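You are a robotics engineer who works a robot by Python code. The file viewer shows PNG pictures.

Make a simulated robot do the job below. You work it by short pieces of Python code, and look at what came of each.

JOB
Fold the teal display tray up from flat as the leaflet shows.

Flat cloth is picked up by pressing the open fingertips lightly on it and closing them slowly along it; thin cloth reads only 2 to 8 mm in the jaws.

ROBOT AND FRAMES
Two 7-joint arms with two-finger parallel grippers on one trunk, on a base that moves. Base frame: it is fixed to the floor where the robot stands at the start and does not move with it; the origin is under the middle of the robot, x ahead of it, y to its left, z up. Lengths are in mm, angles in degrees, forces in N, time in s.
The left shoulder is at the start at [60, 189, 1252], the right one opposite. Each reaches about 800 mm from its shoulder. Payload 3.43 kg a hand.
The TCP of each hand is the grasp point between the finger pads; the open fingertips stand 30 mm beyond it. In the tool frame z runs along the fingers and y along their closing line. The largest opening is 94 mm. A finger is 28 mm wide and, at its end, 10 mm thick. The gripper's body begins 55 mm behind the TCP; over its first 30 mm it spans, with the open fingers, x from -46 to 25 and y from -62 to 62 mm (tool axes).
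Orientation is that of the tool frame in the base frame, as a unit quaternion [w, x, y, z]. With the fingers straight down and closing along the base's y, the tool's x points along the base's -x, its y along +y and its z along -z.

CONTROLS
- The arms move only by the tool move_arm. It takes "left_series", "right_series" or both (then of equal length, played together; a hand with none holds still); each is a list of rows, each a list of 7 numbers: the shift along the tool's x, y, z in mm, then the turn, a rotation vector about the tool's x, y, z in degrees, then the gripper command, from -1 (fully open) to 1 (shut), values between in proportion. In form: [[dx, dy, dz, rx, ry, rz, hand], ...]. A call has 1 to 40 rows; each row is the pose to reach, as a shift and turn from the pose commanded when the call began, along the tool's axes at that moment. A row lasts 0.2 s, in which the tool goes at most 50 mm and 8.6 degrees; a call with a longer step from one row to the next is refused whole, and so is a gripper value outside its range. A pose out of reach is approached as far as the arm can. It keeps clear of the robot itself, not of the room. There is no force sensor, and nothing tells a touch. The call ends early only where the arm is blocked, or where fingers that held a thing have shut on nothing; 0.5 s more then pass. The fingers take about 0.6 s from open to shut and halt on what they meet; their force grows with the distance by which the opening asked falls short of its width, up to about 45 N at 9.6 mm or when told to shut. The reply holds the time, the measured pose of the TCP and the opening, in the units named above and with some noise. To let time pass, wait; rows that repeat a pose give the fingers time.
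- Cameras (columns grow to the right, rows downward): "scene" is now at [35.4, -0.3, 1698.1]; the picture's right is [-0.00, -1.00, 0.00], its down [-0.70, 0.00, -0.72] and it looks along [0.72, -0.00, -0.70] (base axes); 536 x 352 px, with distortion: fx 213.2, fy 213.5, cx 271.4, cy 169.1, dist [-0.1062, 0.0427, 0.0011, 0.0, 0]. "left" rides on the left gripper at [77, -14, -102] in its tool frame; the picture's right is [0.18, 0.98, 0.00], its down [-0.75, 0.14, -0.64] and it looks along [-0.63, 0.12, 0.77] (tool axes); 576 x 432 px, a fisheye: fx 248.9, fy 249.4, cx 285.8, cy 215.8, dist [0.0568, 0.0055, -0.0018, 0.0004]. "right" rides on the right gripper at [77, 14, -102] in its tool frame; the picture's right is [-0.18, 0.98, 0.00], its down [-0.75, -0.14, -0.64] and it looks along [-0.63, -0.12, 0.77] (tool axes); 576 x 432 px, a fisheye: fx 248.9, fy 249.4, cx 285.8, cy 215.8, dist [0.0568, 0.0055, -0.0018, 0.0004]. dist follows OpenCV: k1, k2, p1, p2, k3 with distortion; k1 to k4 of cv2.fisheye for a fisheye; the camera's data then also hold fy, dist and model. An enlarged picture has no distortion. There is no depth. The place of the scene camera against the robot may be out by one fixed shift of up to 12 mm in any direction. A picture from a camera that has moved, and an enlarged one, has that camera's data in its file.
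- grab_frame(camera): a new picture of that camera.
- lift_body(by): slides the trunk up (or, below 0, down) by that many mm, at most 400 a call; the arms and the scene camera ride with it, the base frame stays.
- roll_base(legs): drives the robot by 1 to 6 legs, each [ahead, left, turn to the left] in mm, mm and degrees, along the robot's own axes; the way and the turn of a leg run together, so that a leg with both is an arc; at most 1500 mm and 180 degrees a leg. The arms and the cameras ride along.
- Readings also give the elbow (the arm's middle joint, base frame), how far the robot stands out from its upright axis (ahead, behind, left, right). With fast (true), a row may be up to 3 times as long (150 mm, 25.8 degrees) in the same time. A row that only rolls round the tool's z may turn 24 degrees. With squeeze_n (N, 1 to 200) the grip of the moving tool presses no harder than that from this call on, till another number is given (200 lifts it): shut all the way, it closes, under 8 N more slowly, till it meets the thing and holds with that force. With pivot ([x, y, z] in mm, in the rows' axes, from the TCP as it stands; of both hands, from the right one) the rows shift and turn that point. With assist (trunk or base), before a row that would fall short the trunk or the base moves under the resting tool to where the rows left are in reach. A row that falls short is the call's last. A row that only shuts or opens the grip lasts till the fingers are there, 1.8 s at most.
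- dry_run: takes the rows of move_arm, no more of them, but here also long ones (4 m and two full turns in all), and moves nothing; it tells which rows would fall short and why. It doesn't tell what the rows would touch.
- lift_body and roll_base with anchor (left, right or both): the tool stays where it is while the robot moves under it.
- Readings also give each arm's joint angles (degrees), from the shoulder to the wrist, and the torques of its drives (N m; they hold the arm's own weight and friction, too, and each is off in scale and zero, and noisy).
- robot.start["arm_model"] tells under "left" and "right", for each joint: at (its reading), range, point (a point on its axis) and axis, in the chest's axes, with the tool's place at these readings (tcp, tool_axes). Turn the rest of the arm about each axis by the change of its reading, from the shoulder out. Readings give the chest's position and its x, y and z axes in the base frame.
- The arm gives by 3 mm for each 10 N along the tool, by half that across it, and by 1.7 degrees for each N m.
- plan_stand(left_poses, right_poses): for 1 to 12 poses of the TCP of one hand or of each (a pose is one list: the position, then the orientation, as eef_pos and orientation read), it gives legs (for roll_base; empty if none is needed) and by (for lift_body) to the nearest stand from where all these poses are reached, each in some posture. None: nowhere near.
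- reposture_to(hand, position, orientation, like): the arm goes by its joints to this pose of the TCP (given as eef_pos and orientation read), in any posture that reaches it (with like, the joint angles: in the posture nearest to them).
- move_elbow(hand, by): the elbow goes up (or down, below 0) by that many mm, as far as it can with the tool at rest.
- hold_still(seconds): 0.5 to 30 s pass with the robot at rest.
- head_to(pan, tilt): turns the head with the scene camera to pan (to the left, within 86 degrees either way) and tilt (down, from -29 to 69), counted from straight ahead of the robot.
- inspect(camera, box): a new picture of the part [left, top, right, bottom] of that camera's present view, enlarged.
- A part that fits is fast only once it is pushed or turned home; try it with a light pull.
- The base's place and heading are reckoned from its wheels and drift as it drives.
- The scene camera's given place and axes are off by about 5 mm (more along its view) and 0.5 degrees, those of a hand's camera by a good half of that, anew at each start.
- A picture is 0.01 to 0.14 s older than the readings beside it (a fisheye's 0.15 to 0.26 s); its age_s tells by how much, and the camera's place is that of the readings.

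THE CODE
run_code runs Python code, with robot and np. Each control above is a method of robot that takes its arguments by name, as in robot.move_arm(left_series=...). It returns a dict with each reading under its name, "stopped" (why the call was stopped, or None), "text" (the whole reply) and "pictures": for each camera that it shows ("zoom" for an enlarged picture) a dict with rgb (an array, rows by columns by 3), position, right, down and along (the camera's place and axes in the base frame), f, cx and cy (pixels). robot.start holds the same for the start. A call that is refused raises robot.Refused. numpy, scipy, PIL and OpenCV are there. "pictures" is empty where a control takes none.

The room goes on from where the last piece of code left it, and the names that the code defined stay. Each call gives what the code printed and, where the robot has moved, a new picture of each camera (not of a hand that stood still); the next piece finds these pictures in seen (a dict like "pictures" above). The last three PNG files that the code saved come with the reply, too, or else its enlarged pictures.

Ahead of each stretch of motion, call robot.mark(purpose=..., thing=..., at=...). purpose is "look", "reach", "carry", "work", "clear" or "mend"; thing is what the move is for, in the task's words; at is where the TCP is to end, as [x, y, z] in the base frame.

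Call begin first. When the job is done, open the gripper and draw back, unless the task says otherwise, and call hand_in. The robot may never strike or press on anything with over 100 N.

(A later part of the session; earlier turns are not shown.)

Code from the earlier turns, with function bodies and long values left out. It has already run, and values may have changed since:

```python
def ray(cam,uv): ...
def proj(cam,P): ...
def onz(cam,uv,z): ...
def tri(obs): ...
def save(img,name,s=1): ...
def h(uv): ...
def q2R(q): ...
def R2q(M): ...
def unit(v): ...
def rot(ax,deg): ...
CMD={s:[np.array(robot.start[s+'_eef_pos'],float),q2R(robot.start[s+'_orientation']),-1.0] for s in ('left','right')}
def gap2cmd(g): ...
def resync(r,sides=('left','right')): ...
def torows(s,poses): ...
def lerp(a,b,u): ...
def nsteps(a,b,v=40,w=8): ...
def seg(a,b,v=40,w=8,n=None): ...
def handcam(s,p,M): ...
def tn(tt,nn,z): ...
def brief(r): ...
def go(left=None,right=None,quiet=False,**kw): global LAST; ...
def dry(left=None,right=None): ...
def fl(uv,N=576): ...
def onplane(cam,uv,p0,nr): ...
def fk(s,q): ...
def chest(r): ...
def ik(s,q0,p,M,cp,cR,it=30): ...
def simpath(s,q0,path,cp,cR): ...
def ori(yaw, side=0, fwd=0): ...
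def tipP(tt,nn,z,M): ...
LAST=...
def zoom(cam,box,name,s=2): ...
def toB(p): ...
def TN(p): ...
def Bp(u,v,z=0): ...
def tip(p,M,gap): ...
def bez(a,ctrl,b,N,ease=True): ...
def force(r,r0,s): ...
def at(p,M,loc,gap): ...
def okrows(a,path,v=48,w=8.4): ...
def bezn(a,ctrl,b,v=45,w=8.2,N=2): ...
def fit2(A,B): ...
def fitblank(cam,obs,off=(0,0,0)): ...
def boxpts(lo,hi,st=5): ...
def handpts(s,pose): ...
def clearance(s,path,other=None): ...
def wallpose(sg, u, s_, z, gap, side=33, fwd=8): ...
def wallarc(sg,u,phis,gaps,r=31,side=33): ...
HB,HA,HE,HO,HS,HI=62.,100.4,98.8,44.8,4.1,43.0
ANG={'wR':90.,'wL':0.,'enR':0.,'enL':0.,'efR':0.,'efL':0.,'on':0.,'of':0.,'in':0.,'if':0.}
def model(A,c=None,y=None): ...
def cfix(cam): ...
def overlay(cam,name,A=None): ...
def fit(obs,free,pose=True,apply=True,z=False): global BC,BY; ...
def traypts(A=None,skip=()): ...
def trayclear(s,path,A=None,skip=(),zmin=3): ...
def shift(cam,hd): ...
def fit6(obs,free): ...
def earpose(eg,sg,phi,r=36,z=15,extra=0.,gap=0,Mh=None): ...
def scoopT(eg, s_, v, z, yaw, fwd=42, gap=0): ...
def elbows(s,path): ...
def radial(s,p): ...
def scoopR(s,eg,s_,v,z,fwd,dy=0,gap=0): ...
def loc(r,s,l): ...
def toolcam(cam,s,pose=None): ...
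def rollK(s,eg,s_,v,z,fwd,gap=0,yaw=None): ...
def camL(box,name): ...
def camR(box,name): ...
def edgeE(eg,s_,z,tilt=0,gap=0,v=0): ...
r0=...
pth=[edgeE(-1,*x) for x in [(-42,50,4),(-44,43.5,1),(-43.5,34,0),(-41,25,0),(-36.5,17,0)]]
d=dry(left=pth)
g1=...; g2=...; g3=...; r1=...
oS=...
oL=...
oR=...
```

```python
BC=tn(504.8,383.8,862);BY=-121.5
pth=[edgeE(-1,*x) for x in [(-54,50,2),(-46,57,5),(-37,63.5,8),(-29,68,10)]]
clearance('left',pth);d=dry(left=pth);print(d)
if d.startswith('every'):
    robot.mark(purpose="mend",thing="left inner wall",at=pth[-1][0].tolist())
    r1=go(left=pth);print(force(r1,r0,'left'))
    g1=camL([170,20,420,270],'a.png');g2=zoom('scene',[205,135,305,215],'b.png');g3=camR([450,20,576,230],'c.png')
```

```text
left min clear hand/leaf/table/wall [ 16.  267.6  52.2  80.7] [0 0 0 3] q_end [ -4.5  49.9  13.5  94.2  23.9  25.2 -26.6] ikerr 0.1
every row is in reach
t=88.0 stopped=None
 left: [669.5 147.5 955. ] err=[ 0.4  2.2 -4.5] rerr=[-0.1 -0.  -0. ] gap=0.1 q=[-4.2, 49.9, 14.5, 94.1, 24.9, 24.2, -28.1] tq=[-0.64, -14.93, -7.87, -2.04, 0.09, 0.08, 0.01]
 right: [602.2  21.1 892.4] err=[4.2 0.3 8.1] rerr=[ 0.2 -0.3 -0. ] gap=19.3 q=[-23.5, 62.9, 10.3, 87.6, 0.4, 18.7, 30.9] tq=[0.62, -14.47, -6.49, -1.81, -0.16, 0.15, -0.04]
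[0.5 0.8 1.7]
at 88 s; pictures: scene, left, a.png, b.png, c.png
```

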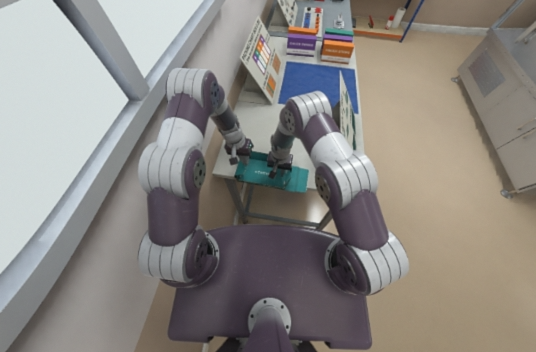

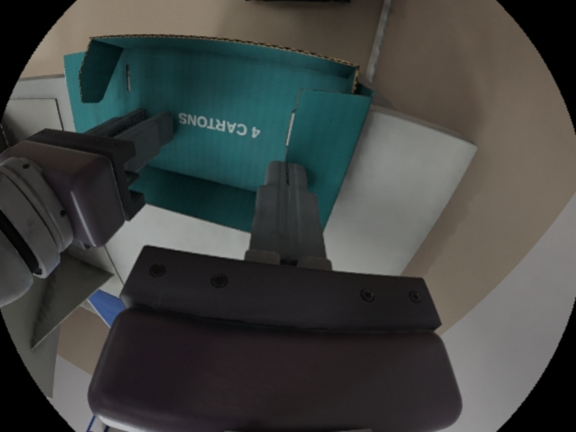

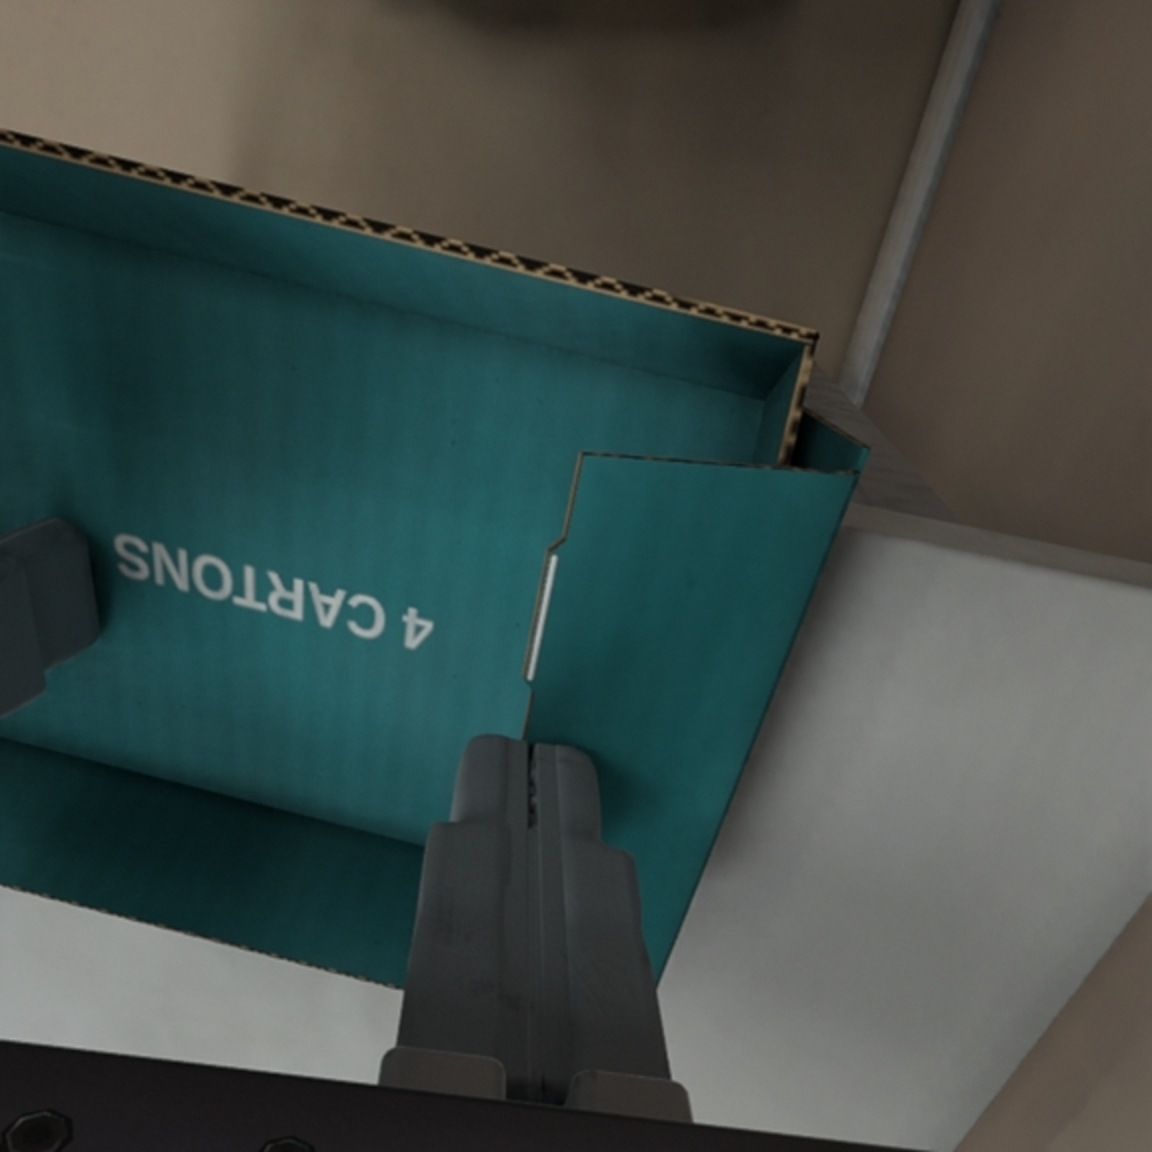

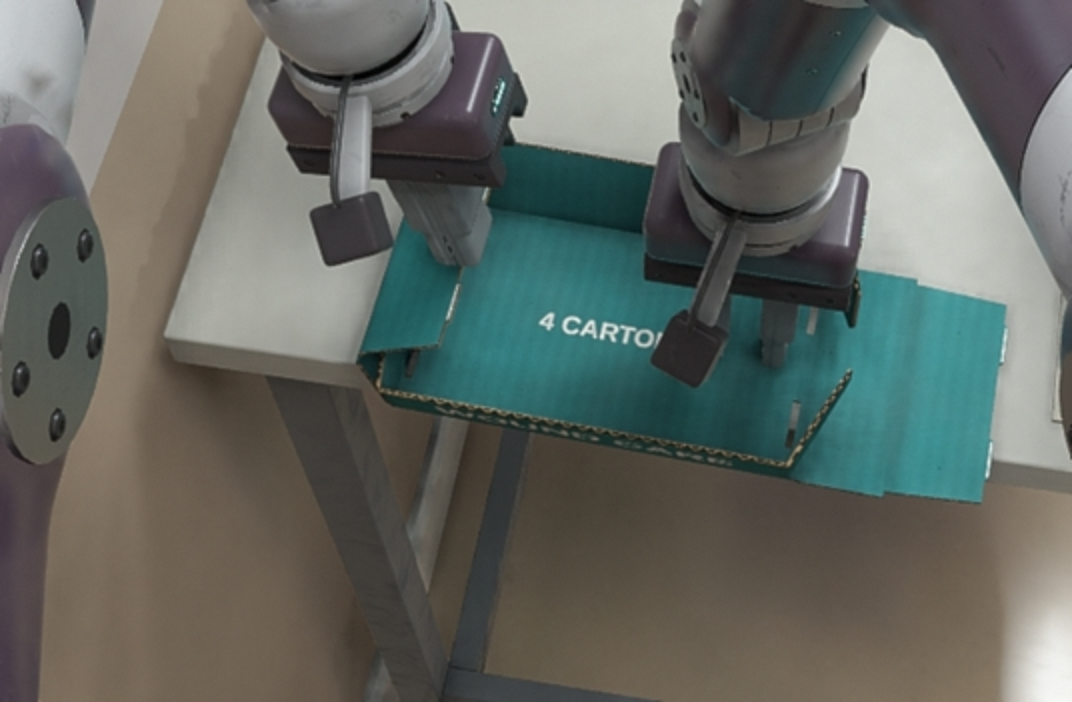

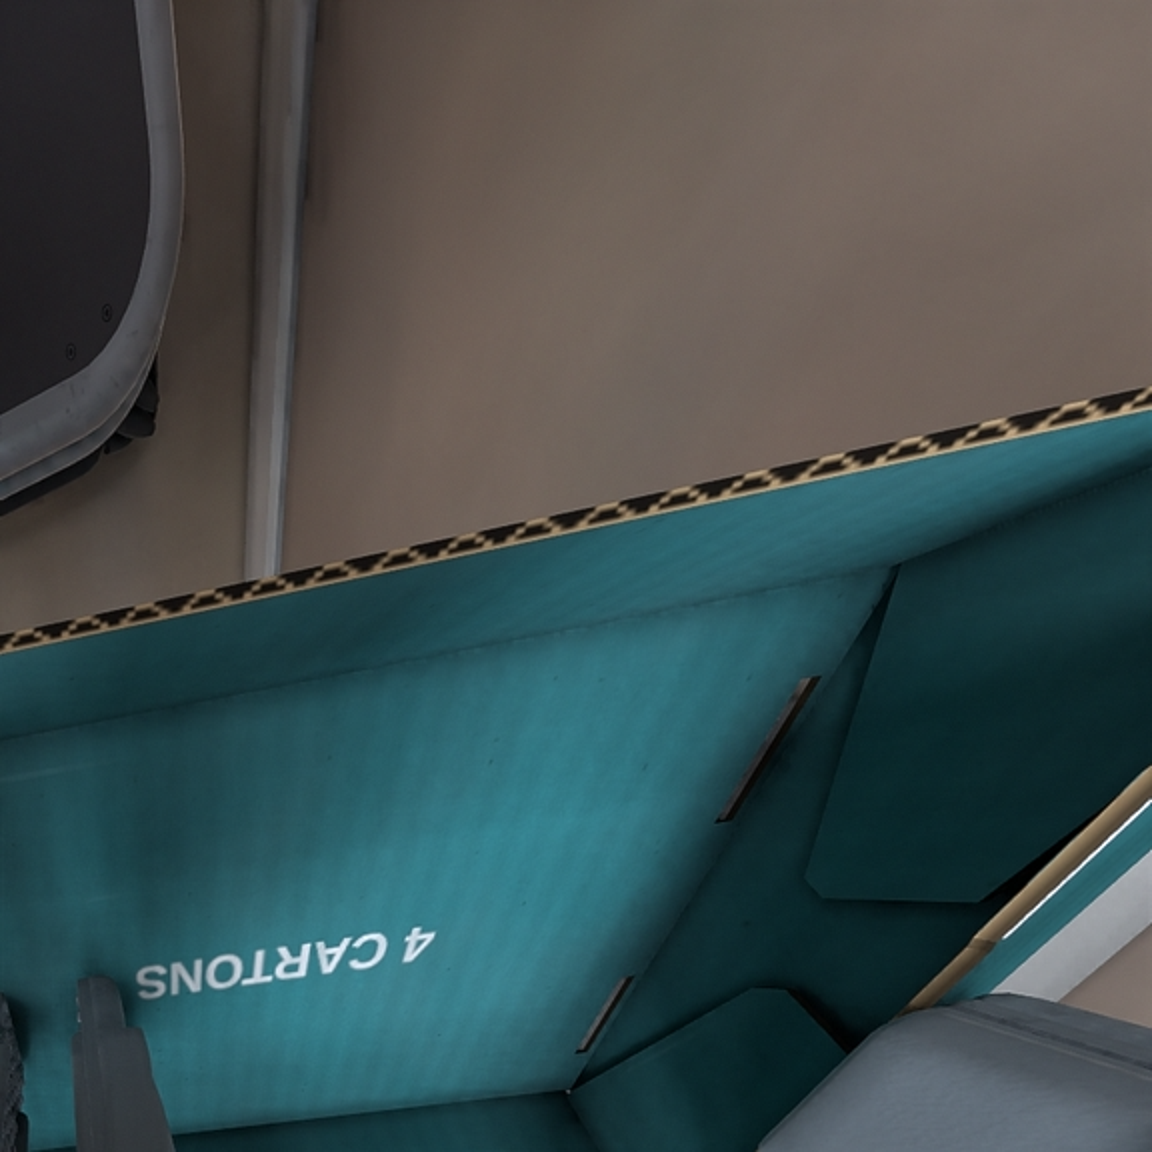

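```python
CMD['left'][0]=CMD['left'][0]+np.array([1.1,1.7,-6.3])
ANG.update(on=76,enL=85,enR=85,wL=72,wR=73);ANG['in']=78
oS={'fRs2':(801,401),'fRs1':(793,447),'fLi2':(1005,305),'fRi2':(981,502),'fRw':(788,467),'nRw':(377,391),'nRi2':(439,345),'fRo1':(882,495),'fLo1':(917,279),'fRe2':(850,371),'nRo1':(358,357)}
fit([(g2,oS)],['wR','efR','on','in'],apply=False)
oL={'nRo1':(869,448),'nRw':(815,335),'nRi2':(581,454),'nRt0':(565,541),'nRt3':(532,690),'nRo0':(804,408)}
fit([(g1,oL)],['wR','on','in'],apply=False)
oR={'nRs4':(802,680),'nRs1':(821,676),'nRs3':(714,823),'nRs2':(731,820),'nLs3':(622,978),'nLs2':(636,976),'nLs4':(575,1054),'nLs1':(588,1051),'nRe3':(826,899),'nRe4':(805,878),'nRe2':(985,901),'nLe3':(789,990),'nLe4':(750,988),'nL':(569,1090)}
fit([(g3,oR)],['enR','enL','wR','wL'],apply=False);fit([(g3,oR)],['enR','enL','wR','wL'],z=True,apply=False)
print(loc(r1,'left',(0,0,30)))
g4=camR([130,20,430,270],'c.png');overlay(g4,'c.png')
g5=camL([310,50,400,130],'a.png')
```

```text
centre [505.9 384.9 862. ] yaw -121.69 {'wR': np.float64(72.4), 'efR': np.float64(68.5), 'on': np.float64(76.1), 'in': np.float64(81.8)} res [0.3 0.4 1.2 0.2 0.4 1.  0.8 0.3 0.2 0.2 1.2]
centre [506.  388.3 862. ] yaw -120.05 {'wR': np.float64(74.3), 'on': np.float64(77.4), 'in': np.float64(83.0)} res [1.4 2.4 0.8 0.7 0.7 2.8]
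centre [503.9 383.5 862. ] yaw -121.13 {'enR': np.float64(88.2), 'enL': np.float64(83.2), 'wR': np.float64(71.4), 'wL': np.float64(68.5)} res [0.5 0.3 0.2 0.4 0.5 0.6 0.9 1.3 1.6 1.1 1.8 0.5 0.5 2.4]
centre [504.4 386.2 859.5] yaw -121.63 {'enR': np.float64(87.7), 'enL': np.float64(82.7), 'wR': np.float64(71.2), 'wL': np.float64(68.0)} res [0.5 0.6 0.5 0.6 0.1 0.3 0.4 0.7 1.6 1.  2.  0.5 0.5 1.7]
[-73.4  -0.7  63.5]
at 88 s; pictures: c.png, a.png
```

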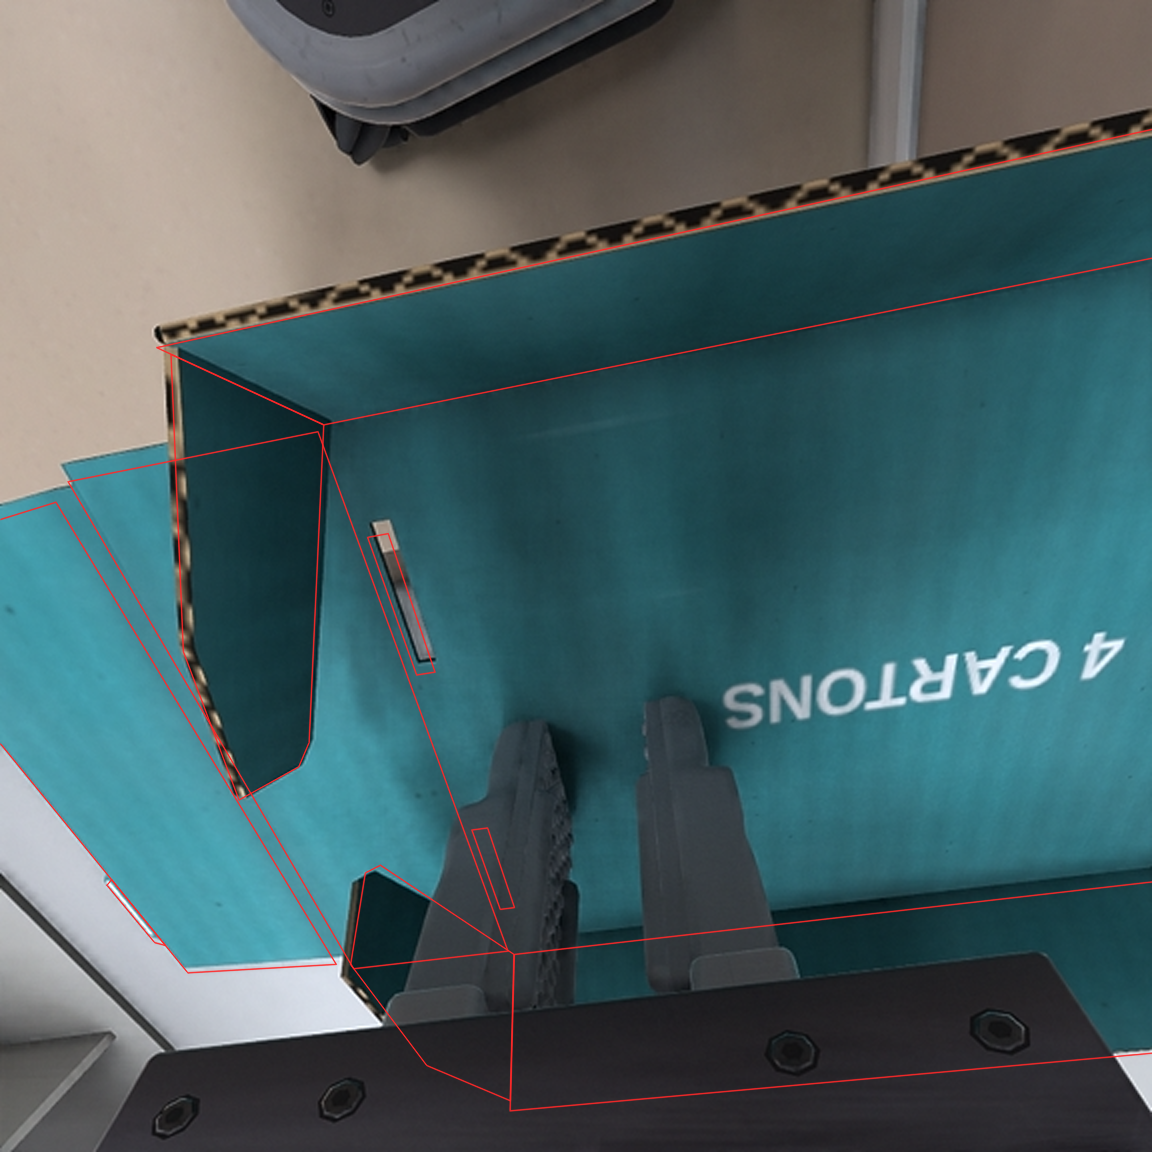

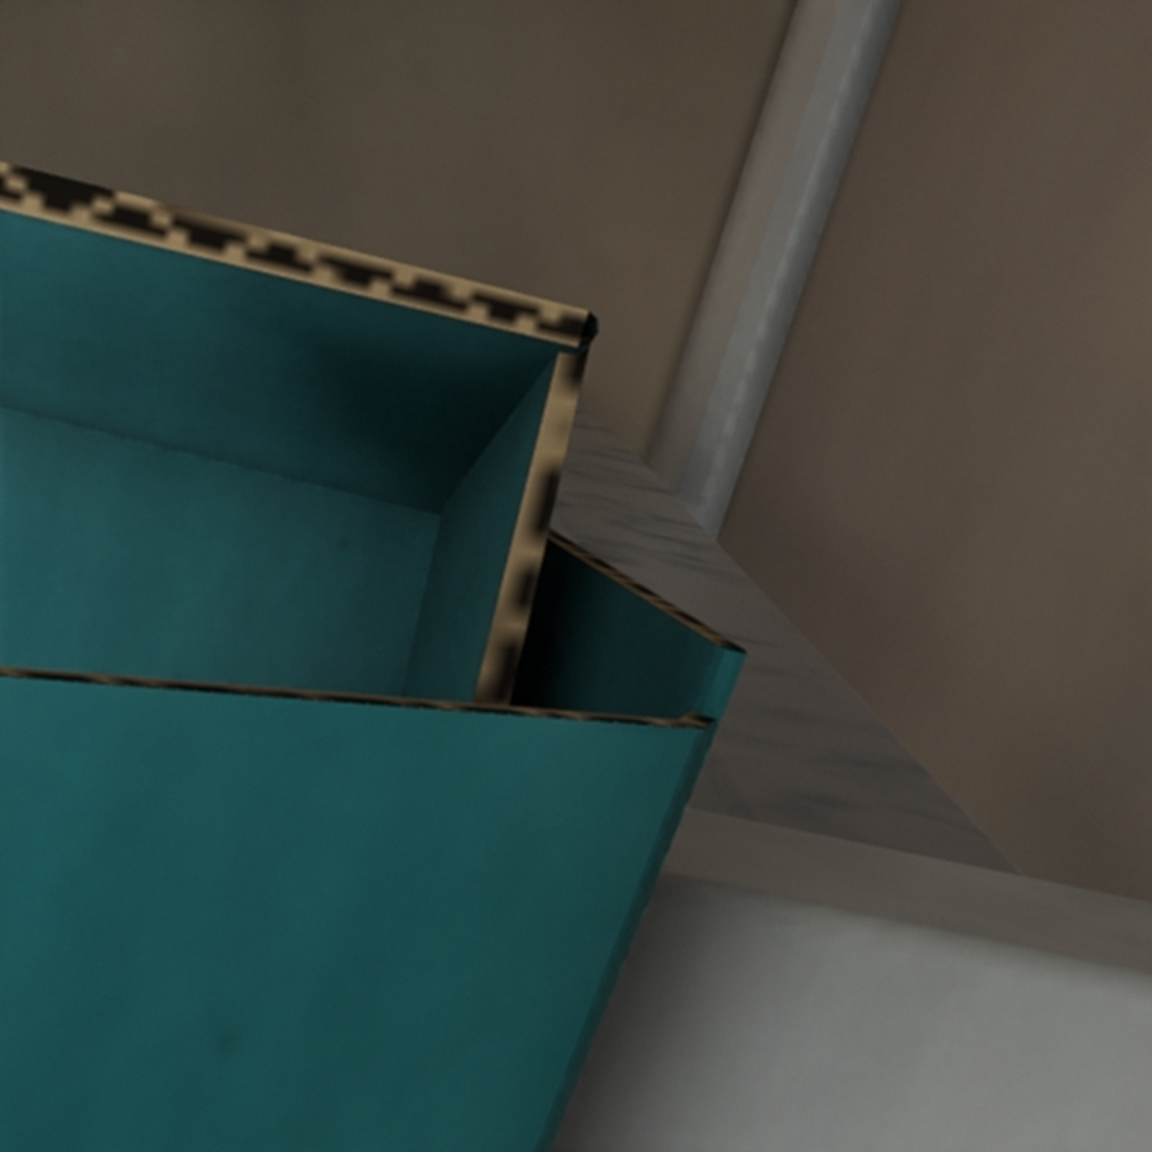

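```python
BC=tn(505.3,385,862);BY=-121.5
E0=toB(CMD['left'][0]+30*CMD['left'][1][:,2]);print(E0,-E0[0]-HA)
pth=[edgeE(-1,*x) for x in [(-27,65,12,14),(-22,69.5,13,28),(-16,71.5,14,38),(-13,70,14,38)]]
clearance('left',pth);elbows('left',pth);d=dry(left=pth);print(d)
if d.startswith('every'):
    robot.mark(purpose="mend",thing="left inner wall",at=pth[-1][0].tolist())
    r0=r1=go(left=pth)
    g1=camL([170,20,420,270],'a.png');g2=zoom('scene',[205,135,305,215],'b.png');g3=camR([450,50,576,250],'c.png')
```

```text
[-72.2  -0.4  61.7] -28.188407934470277
left min clear hand/leaf/table/wall [ 70.7 309.3  60.9  26.9] [0 0 3 3] q_end [  2.5  51.2  14.4  91.   28.9  29.3 -37.7] ikerr 0.0
  q [-2.0, 51.0, 15.0, 93.0, 28.0, 26.0, -32.0] elbow [375.0, 501.0, 1393.0]
  q [0.0, 51.0, 14.0, 92.0, 28.0, 28.0, -35.0] elbow [373.0, 511.0, 1393.0]
  q [2.0, 51.0, 14.0, 91.0, 29.0, 29.0, -37.0] elbow [373.0, 521.0, 1392.0]
  q [2.0, 51.0, 14.0, 91.0, 29.0, 29.0, -38.0] elbow [373.0, 523.0, 1390.0]
every row is in reach
t=89.9 stopped=None
 left: [687.3 175.9 960.5] err=[-1.9 -1.3  4. ] rerr=[ 0.3 -0.2  0.1] gap=38.1 q=[2.2, 50.1, 14.8, 92.0, 28.8, 28.8, -37.5] tq=[-0.79, -14.39, -8.44, -2.85, 0.17, 0.13, 0.01]
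 right: [602.1  21.  892.4] err=[4.1 0.2 8.1] rerr=[ 0.1 -0.3 -0. ] gap=19.4 q=[-23.4, 62.9, 10.3, 87.6, 0.3, 18.7, 31.0] tq=[0.27, -14.2, -6.2, -1.34, -0.12, 0.14, -0.08]
at 90 s; pictures: scene, left, a.png, b.png, c.png
```

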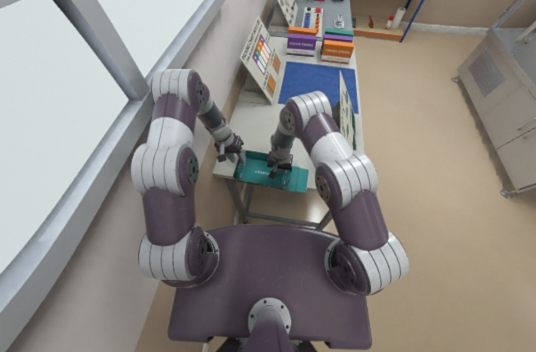

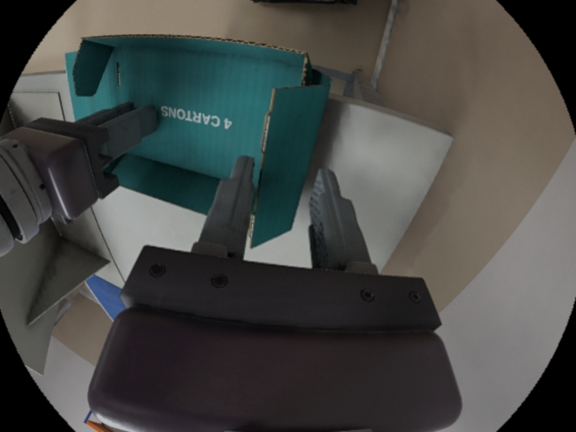

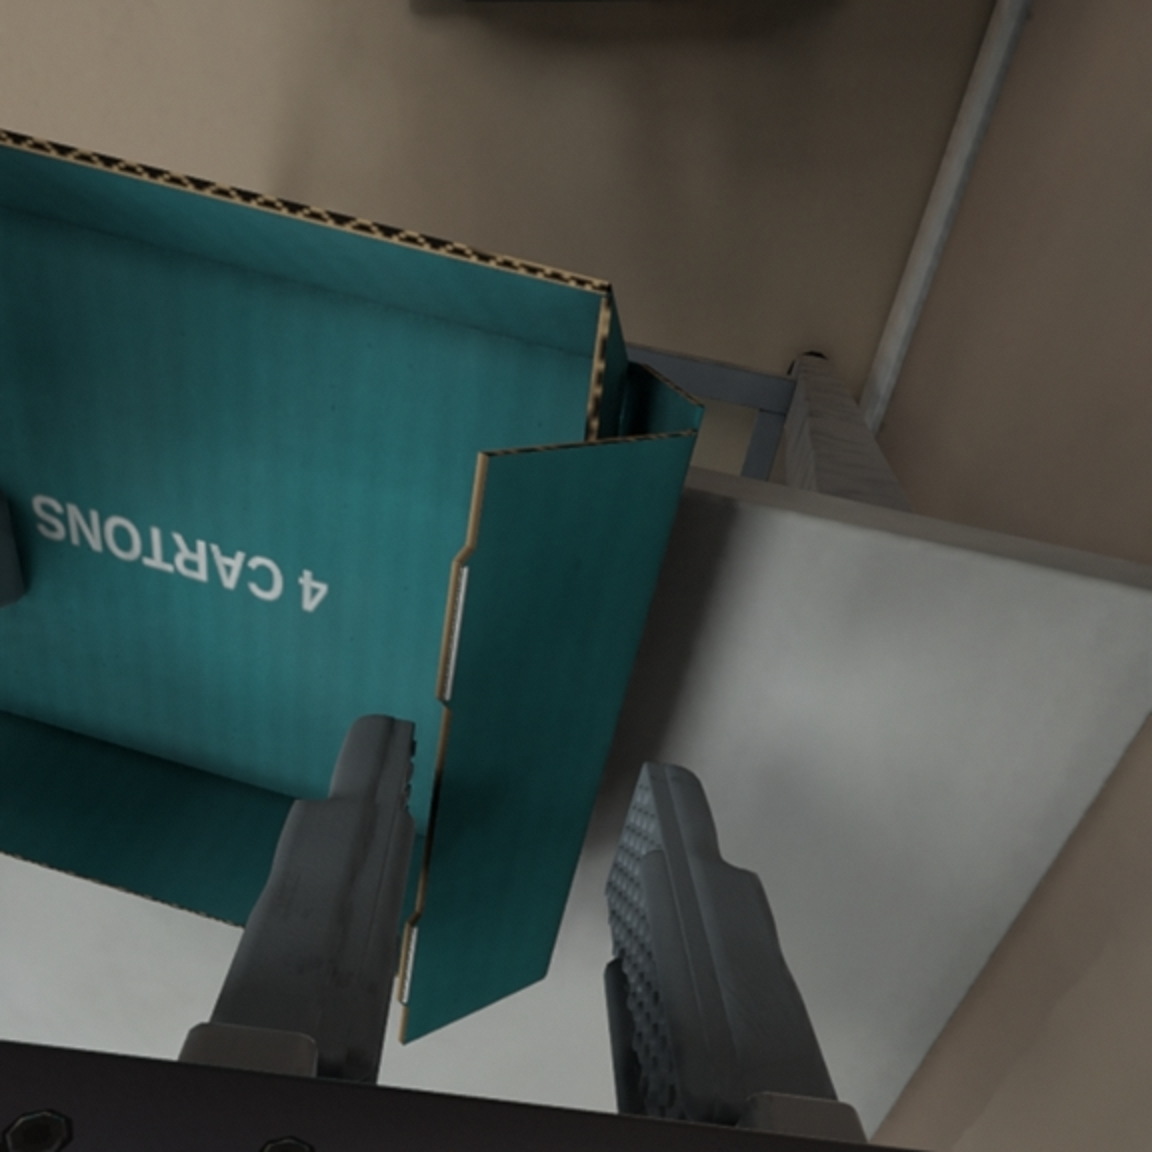

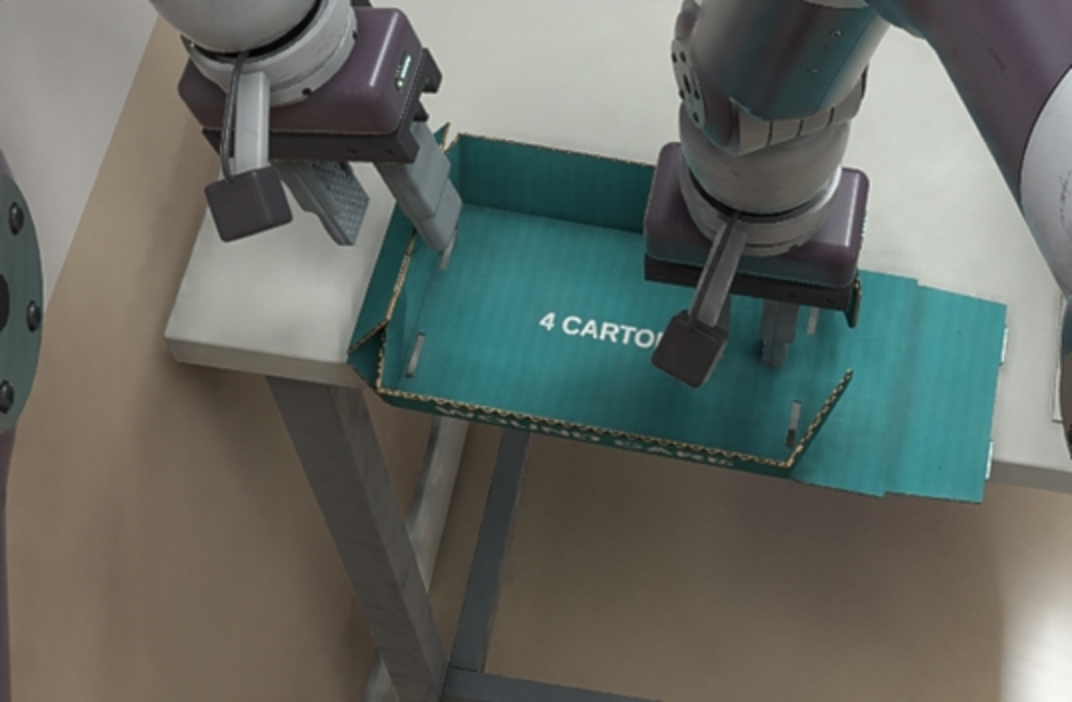

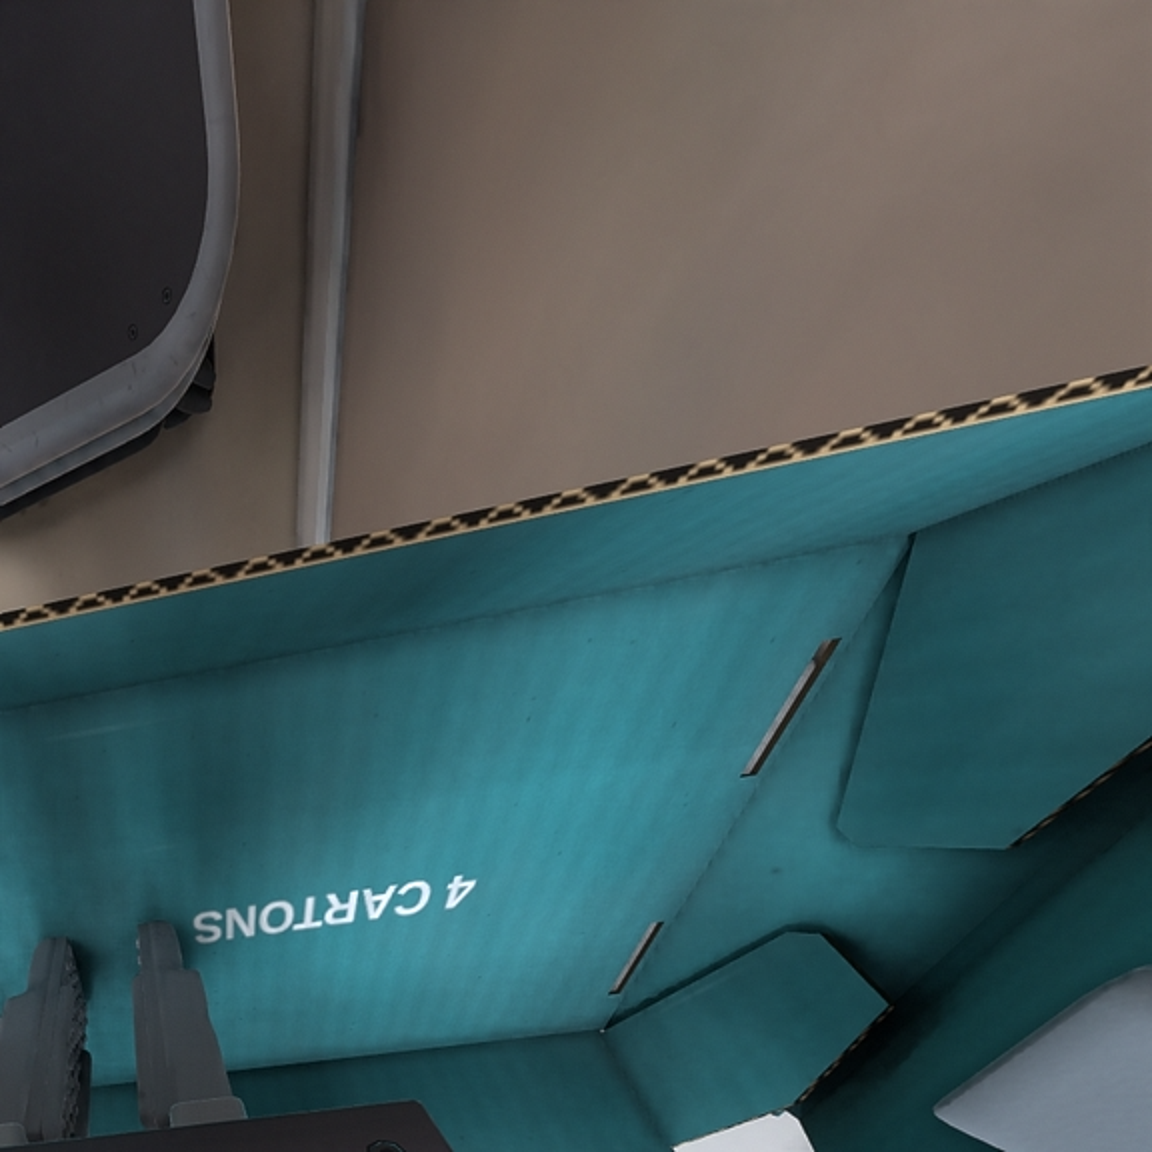

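```python
ANG.update(on=70,wR=72,wL=69);ANG['in']=47
oS={'fRs2':(801,401),'fRs1':(793,447),'fLi2':(1005,305),'fRi2':(981,502),'fRw':(788,467),'nRw':(377,391),'nRi2':(386,320),'nLi2':(450,124),'fRo1':(882,495),'fLo1':(917,279),'nRo1':(347,357),'nLw':(459,133),'nRs2':(418,333),'nRs1':(406,377)}
fit([(g2,oS)],['wR','wL','on','in'],apply=False)
oL={'nRo1':(703,407),'nRw':(608,287),'nRi2':(483,454),'nRt0':(470,550),'nRt3':(447,709),'nLt3':(420,914),'nLi2':(403,1044),'nRo0':(639,362),'nLo1':(547,976)}
fit([(g1,oL)],['wR','on','in'],apply=False);fit([(g1,oL)],['wR','on','in'],z=True,apply=False)
fit([(g1,oL),(g2,oS)],['wR','wL','on','in'])
P,_=model(ANG);print({k:toB(P[k]) for k in ('nRo1','nRi1','nRi2')},loc(r1,'left',(0,-19,30)))
print(toB(tri([(g1,h((483,454))),(cfix(g2),h((386,320)))])[0]),toB(tri([(g1,h((403,1044))),(cfix(g2),h((450,124)))])[0]))
```

```text
centre [505.4 384.8 862. ] yaw -121.57 {'wR': np.float64(72.9), 'wL': np.float64(67.9), 'on': np.float64(67.8), 'in': np.float64(56.9)} res [0.2 0.2 1.2 0.4 0.3 0.8 1.1 0.8 0.6 0.3 1.8 0.5 0.3 0.9]
centre [504.6 383.1 862. ] yaw -121.32 {'wR': np.float64(74.5), 'on': np.float64(67.8), 'in': np.float64(55.2)} res [0.3 0.2 0.1 0.6 0.1 0.4 0.5 0.6 0.5]
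centre [505.2 383.2 860.8] yaw -121.21 {'wR': np.float64(74.1), 'on': np.float64(68.4), 'in': np.float64(54.2)} res [0.2 0.4 0.1 0.4 0.2 0.1 0.1 0.4 0.1]
centre [504.9 384.6 862. ] yaw -121.39 {'wR': np.float64(73.8), 'wL': np.float64(66.3), 'on': np.float64(69.1), 'in': np.float64(54.6)} res [1.  1.8 0.2 0.2 0.4 0.7 0.8 1.1 1.2 0.5 0.4 1.3 0.8 0.8 0.6 1.2 0.5 1.
 0.3 2.4 0.4 0.5 1.1]
{'nRo1': array([-116.4,  -61.7,   41. ]), 'nRi1': array([-115.9,  -59.2,   45.1]), 'nRi2': array([-92.1, -55.8,  80.9])} [-85.9  -0.3  73.8]
[-92.5 -56.6  82. ] [-92.3  55.5  80.3]
at 90 s; pictures: none, as the robot has not moved
```

```python
BCw=BC.copy();BC=tn(506,385.2,857.8);BY=-121.4
pth=[edgeE(-1,*x) for x in [(-14,84,7,44),(-7,88,1,48),(-4.7,82.5,0,48),(-7,80,0,48),(-13,75.8,0,48),(-22.6,68.8,0,48),(-30.7,61.3,0,48),(-35,55,0,48)]]
clearance('left',pth);d=dry(left=pth);print(d,okrows(CMD['left'],pth))
def camLc(box,name): return toolcam(zoom('left',box,name),'left')
if d.startswith('every'):
    robot.mark(purpose="work",thing="left inner wall",at=pth[-1][0].tolist())
    r1=go(left=pth);print(force(r1,r0,'left'));ANG['on']=82;ANG['in']=88
    g1=camLc([170,20,420,270],'a.png');overlay(g1,'a.png');g2=zoom('scene',[205,135,305,215],'b.png');g3=camR([450,20,576,230],'c.png')
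```

```text
left min clear hand/leaf/table/wall [ 56.3 298.4  53.3  56.4] [7 7 7 0] q_end [-7.5 52.5 13.  93.7 -0.1 20.9 -1.5] ikerr 0.2
every row is in reach True
t=92.0 stopped=None
 left: [675.9 154.8 944.6] err=[-1.5 -2.1  1.8] rerr=[ 0.3  0.2 -0.2] gap=48.2 q=[-7.9, 51.5, 13.7, 93.8, -0.8, 21.2, -0.6] tq=[-0.9, -14.62, -8.16, -2.5, 0.09, -0.06, 0.01]
 right: [602.   20.9 892.4] err=[4.  0.1 8.1] rerr=[ 0.2 -0.3 -0. ] gap=19.4 q=[-23.4, 62.9, 10.3, 87.6, 0.3, 18.7, 30.9] tq=[0.44, -14.3, -5.97, -1.72, -0.14, 0.13, 0.0]
[-0.8 -0.3  1.9]
at 92 s; pictures: scene, left, a.png, b.png, c.png
```

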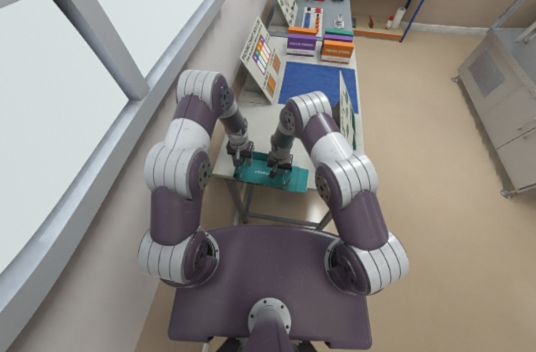

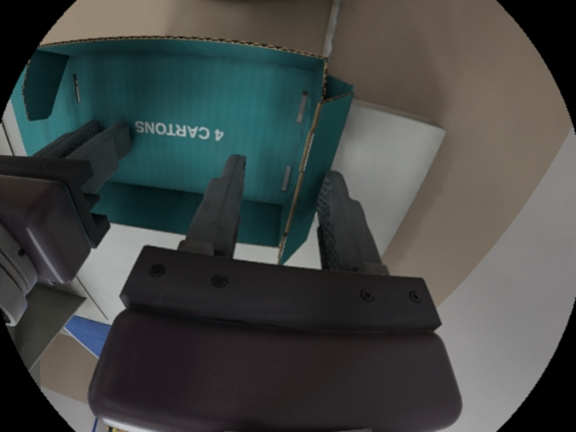

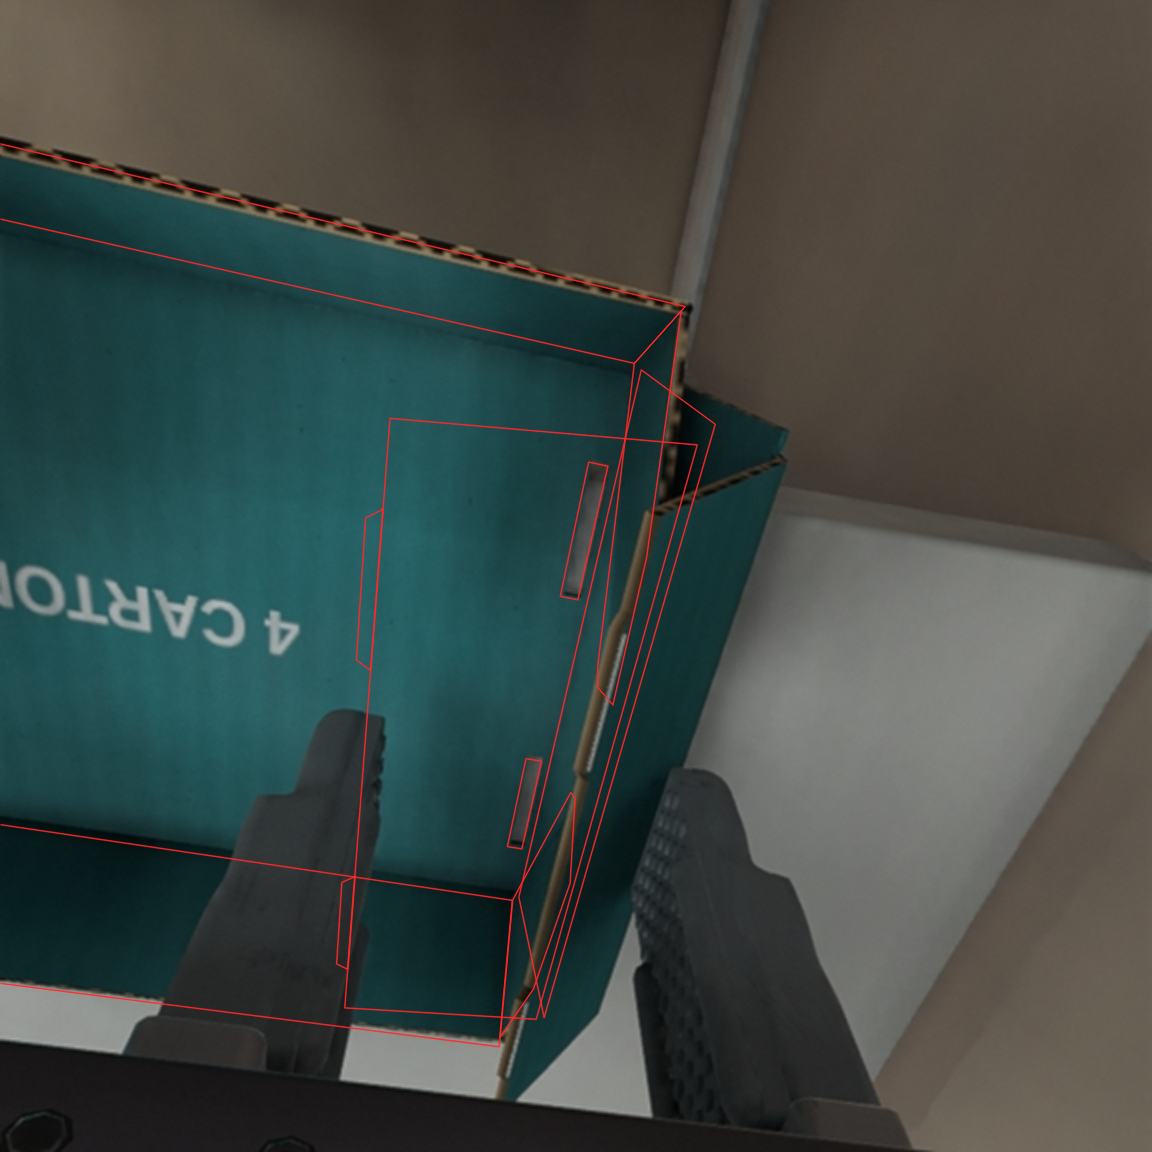

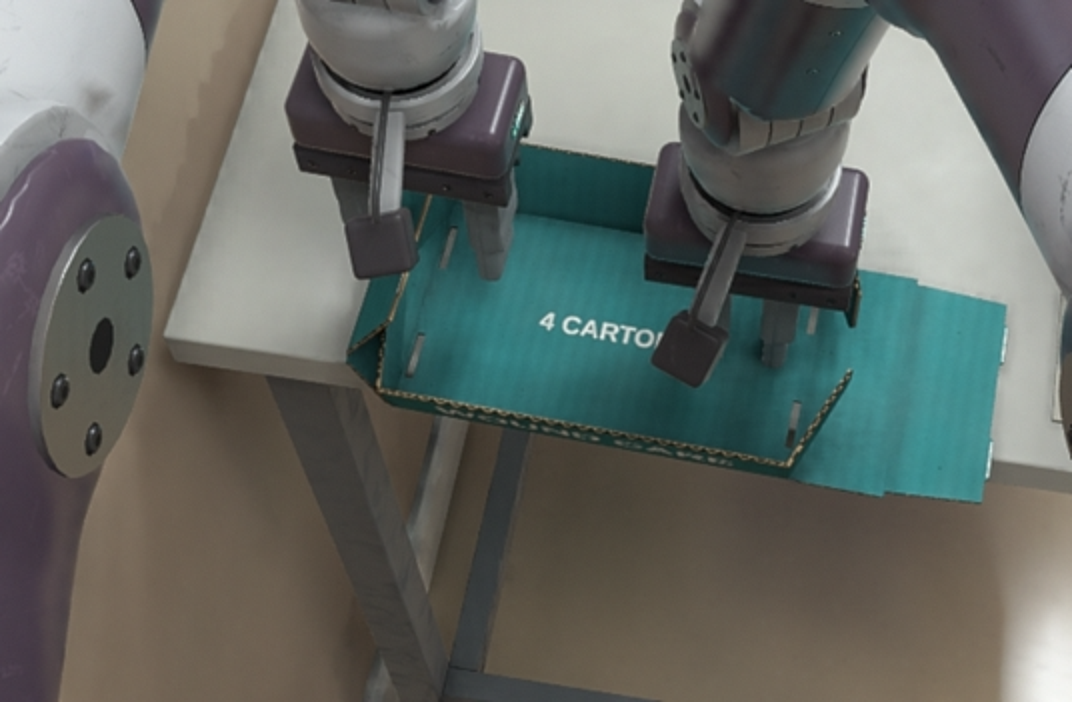

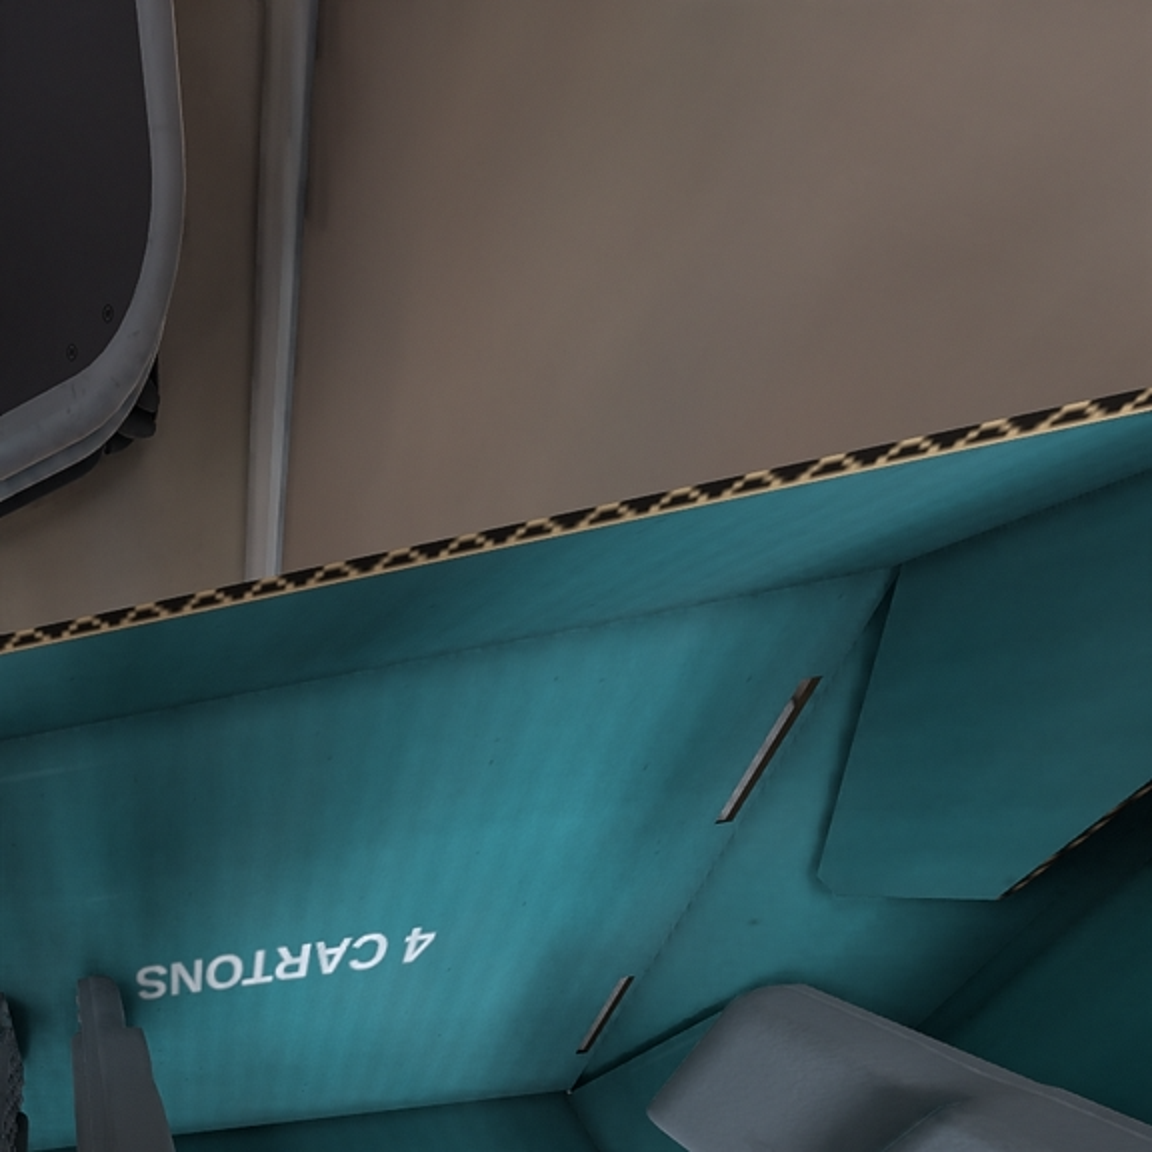

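```python
import inspect as _ins
ANG['on']=68.5; ANG['in']=55
print(ANG, BC, BCw, BY)
print(CMD)
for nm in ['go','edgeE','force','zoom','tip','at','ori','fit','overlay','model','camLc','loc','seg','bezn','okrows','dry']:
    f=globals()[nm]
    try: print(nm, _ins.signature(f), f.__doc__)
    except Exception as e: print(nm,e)
print([k for k in LAST.keys()])
```

```text
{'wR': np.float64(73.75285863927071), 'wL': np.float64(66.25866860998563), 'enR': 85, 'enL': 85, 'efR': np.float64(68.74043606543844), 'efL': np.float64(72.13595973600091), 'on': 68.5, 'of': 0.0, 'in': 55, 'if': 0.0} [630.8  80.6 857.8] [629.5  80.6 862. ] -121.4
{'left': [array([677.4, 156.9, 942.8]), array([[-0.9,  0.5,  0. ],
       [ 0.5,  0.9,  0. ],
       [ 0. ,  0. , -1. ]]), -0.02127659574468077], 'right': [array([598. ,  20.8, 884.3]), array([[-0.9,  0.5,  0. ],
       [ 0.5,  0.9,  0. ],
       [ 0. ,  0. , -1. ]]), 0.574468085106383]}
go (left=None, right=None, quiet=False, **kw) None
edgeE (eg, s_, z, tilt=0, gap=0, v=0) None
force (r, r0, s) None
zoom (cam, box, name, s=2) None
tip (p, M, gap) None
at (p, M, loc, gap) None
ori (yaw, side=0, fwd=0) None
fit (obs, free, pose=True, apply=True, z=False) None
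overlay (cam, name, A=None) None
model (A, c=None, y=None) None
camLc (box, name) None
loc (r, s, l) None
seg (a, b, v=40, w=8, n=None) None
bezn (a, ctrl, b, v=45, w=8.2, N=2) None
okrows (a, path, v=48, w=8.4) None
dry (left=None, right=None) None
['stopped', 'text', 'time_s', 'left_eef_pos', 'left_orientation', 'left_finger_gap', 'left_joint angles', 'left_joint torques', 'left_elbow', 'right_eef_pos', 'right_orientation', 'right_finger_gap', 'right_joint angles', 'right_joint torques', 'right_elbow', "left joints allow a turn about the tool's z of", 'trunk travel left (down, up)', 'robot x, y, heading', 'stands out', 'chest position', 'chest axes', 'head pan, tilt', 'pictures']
at 92 s; pictures: none, as the robot has not moved
```

```python
cs=zoom('scene',[205,135,305,215],'s.png')
cl=camLc([170,20,420,270],'l.png')
cr=camR([400,20,576,230],'r.png')
```

```text
at 92 s; pictures: s.png, l.png, r.png
```

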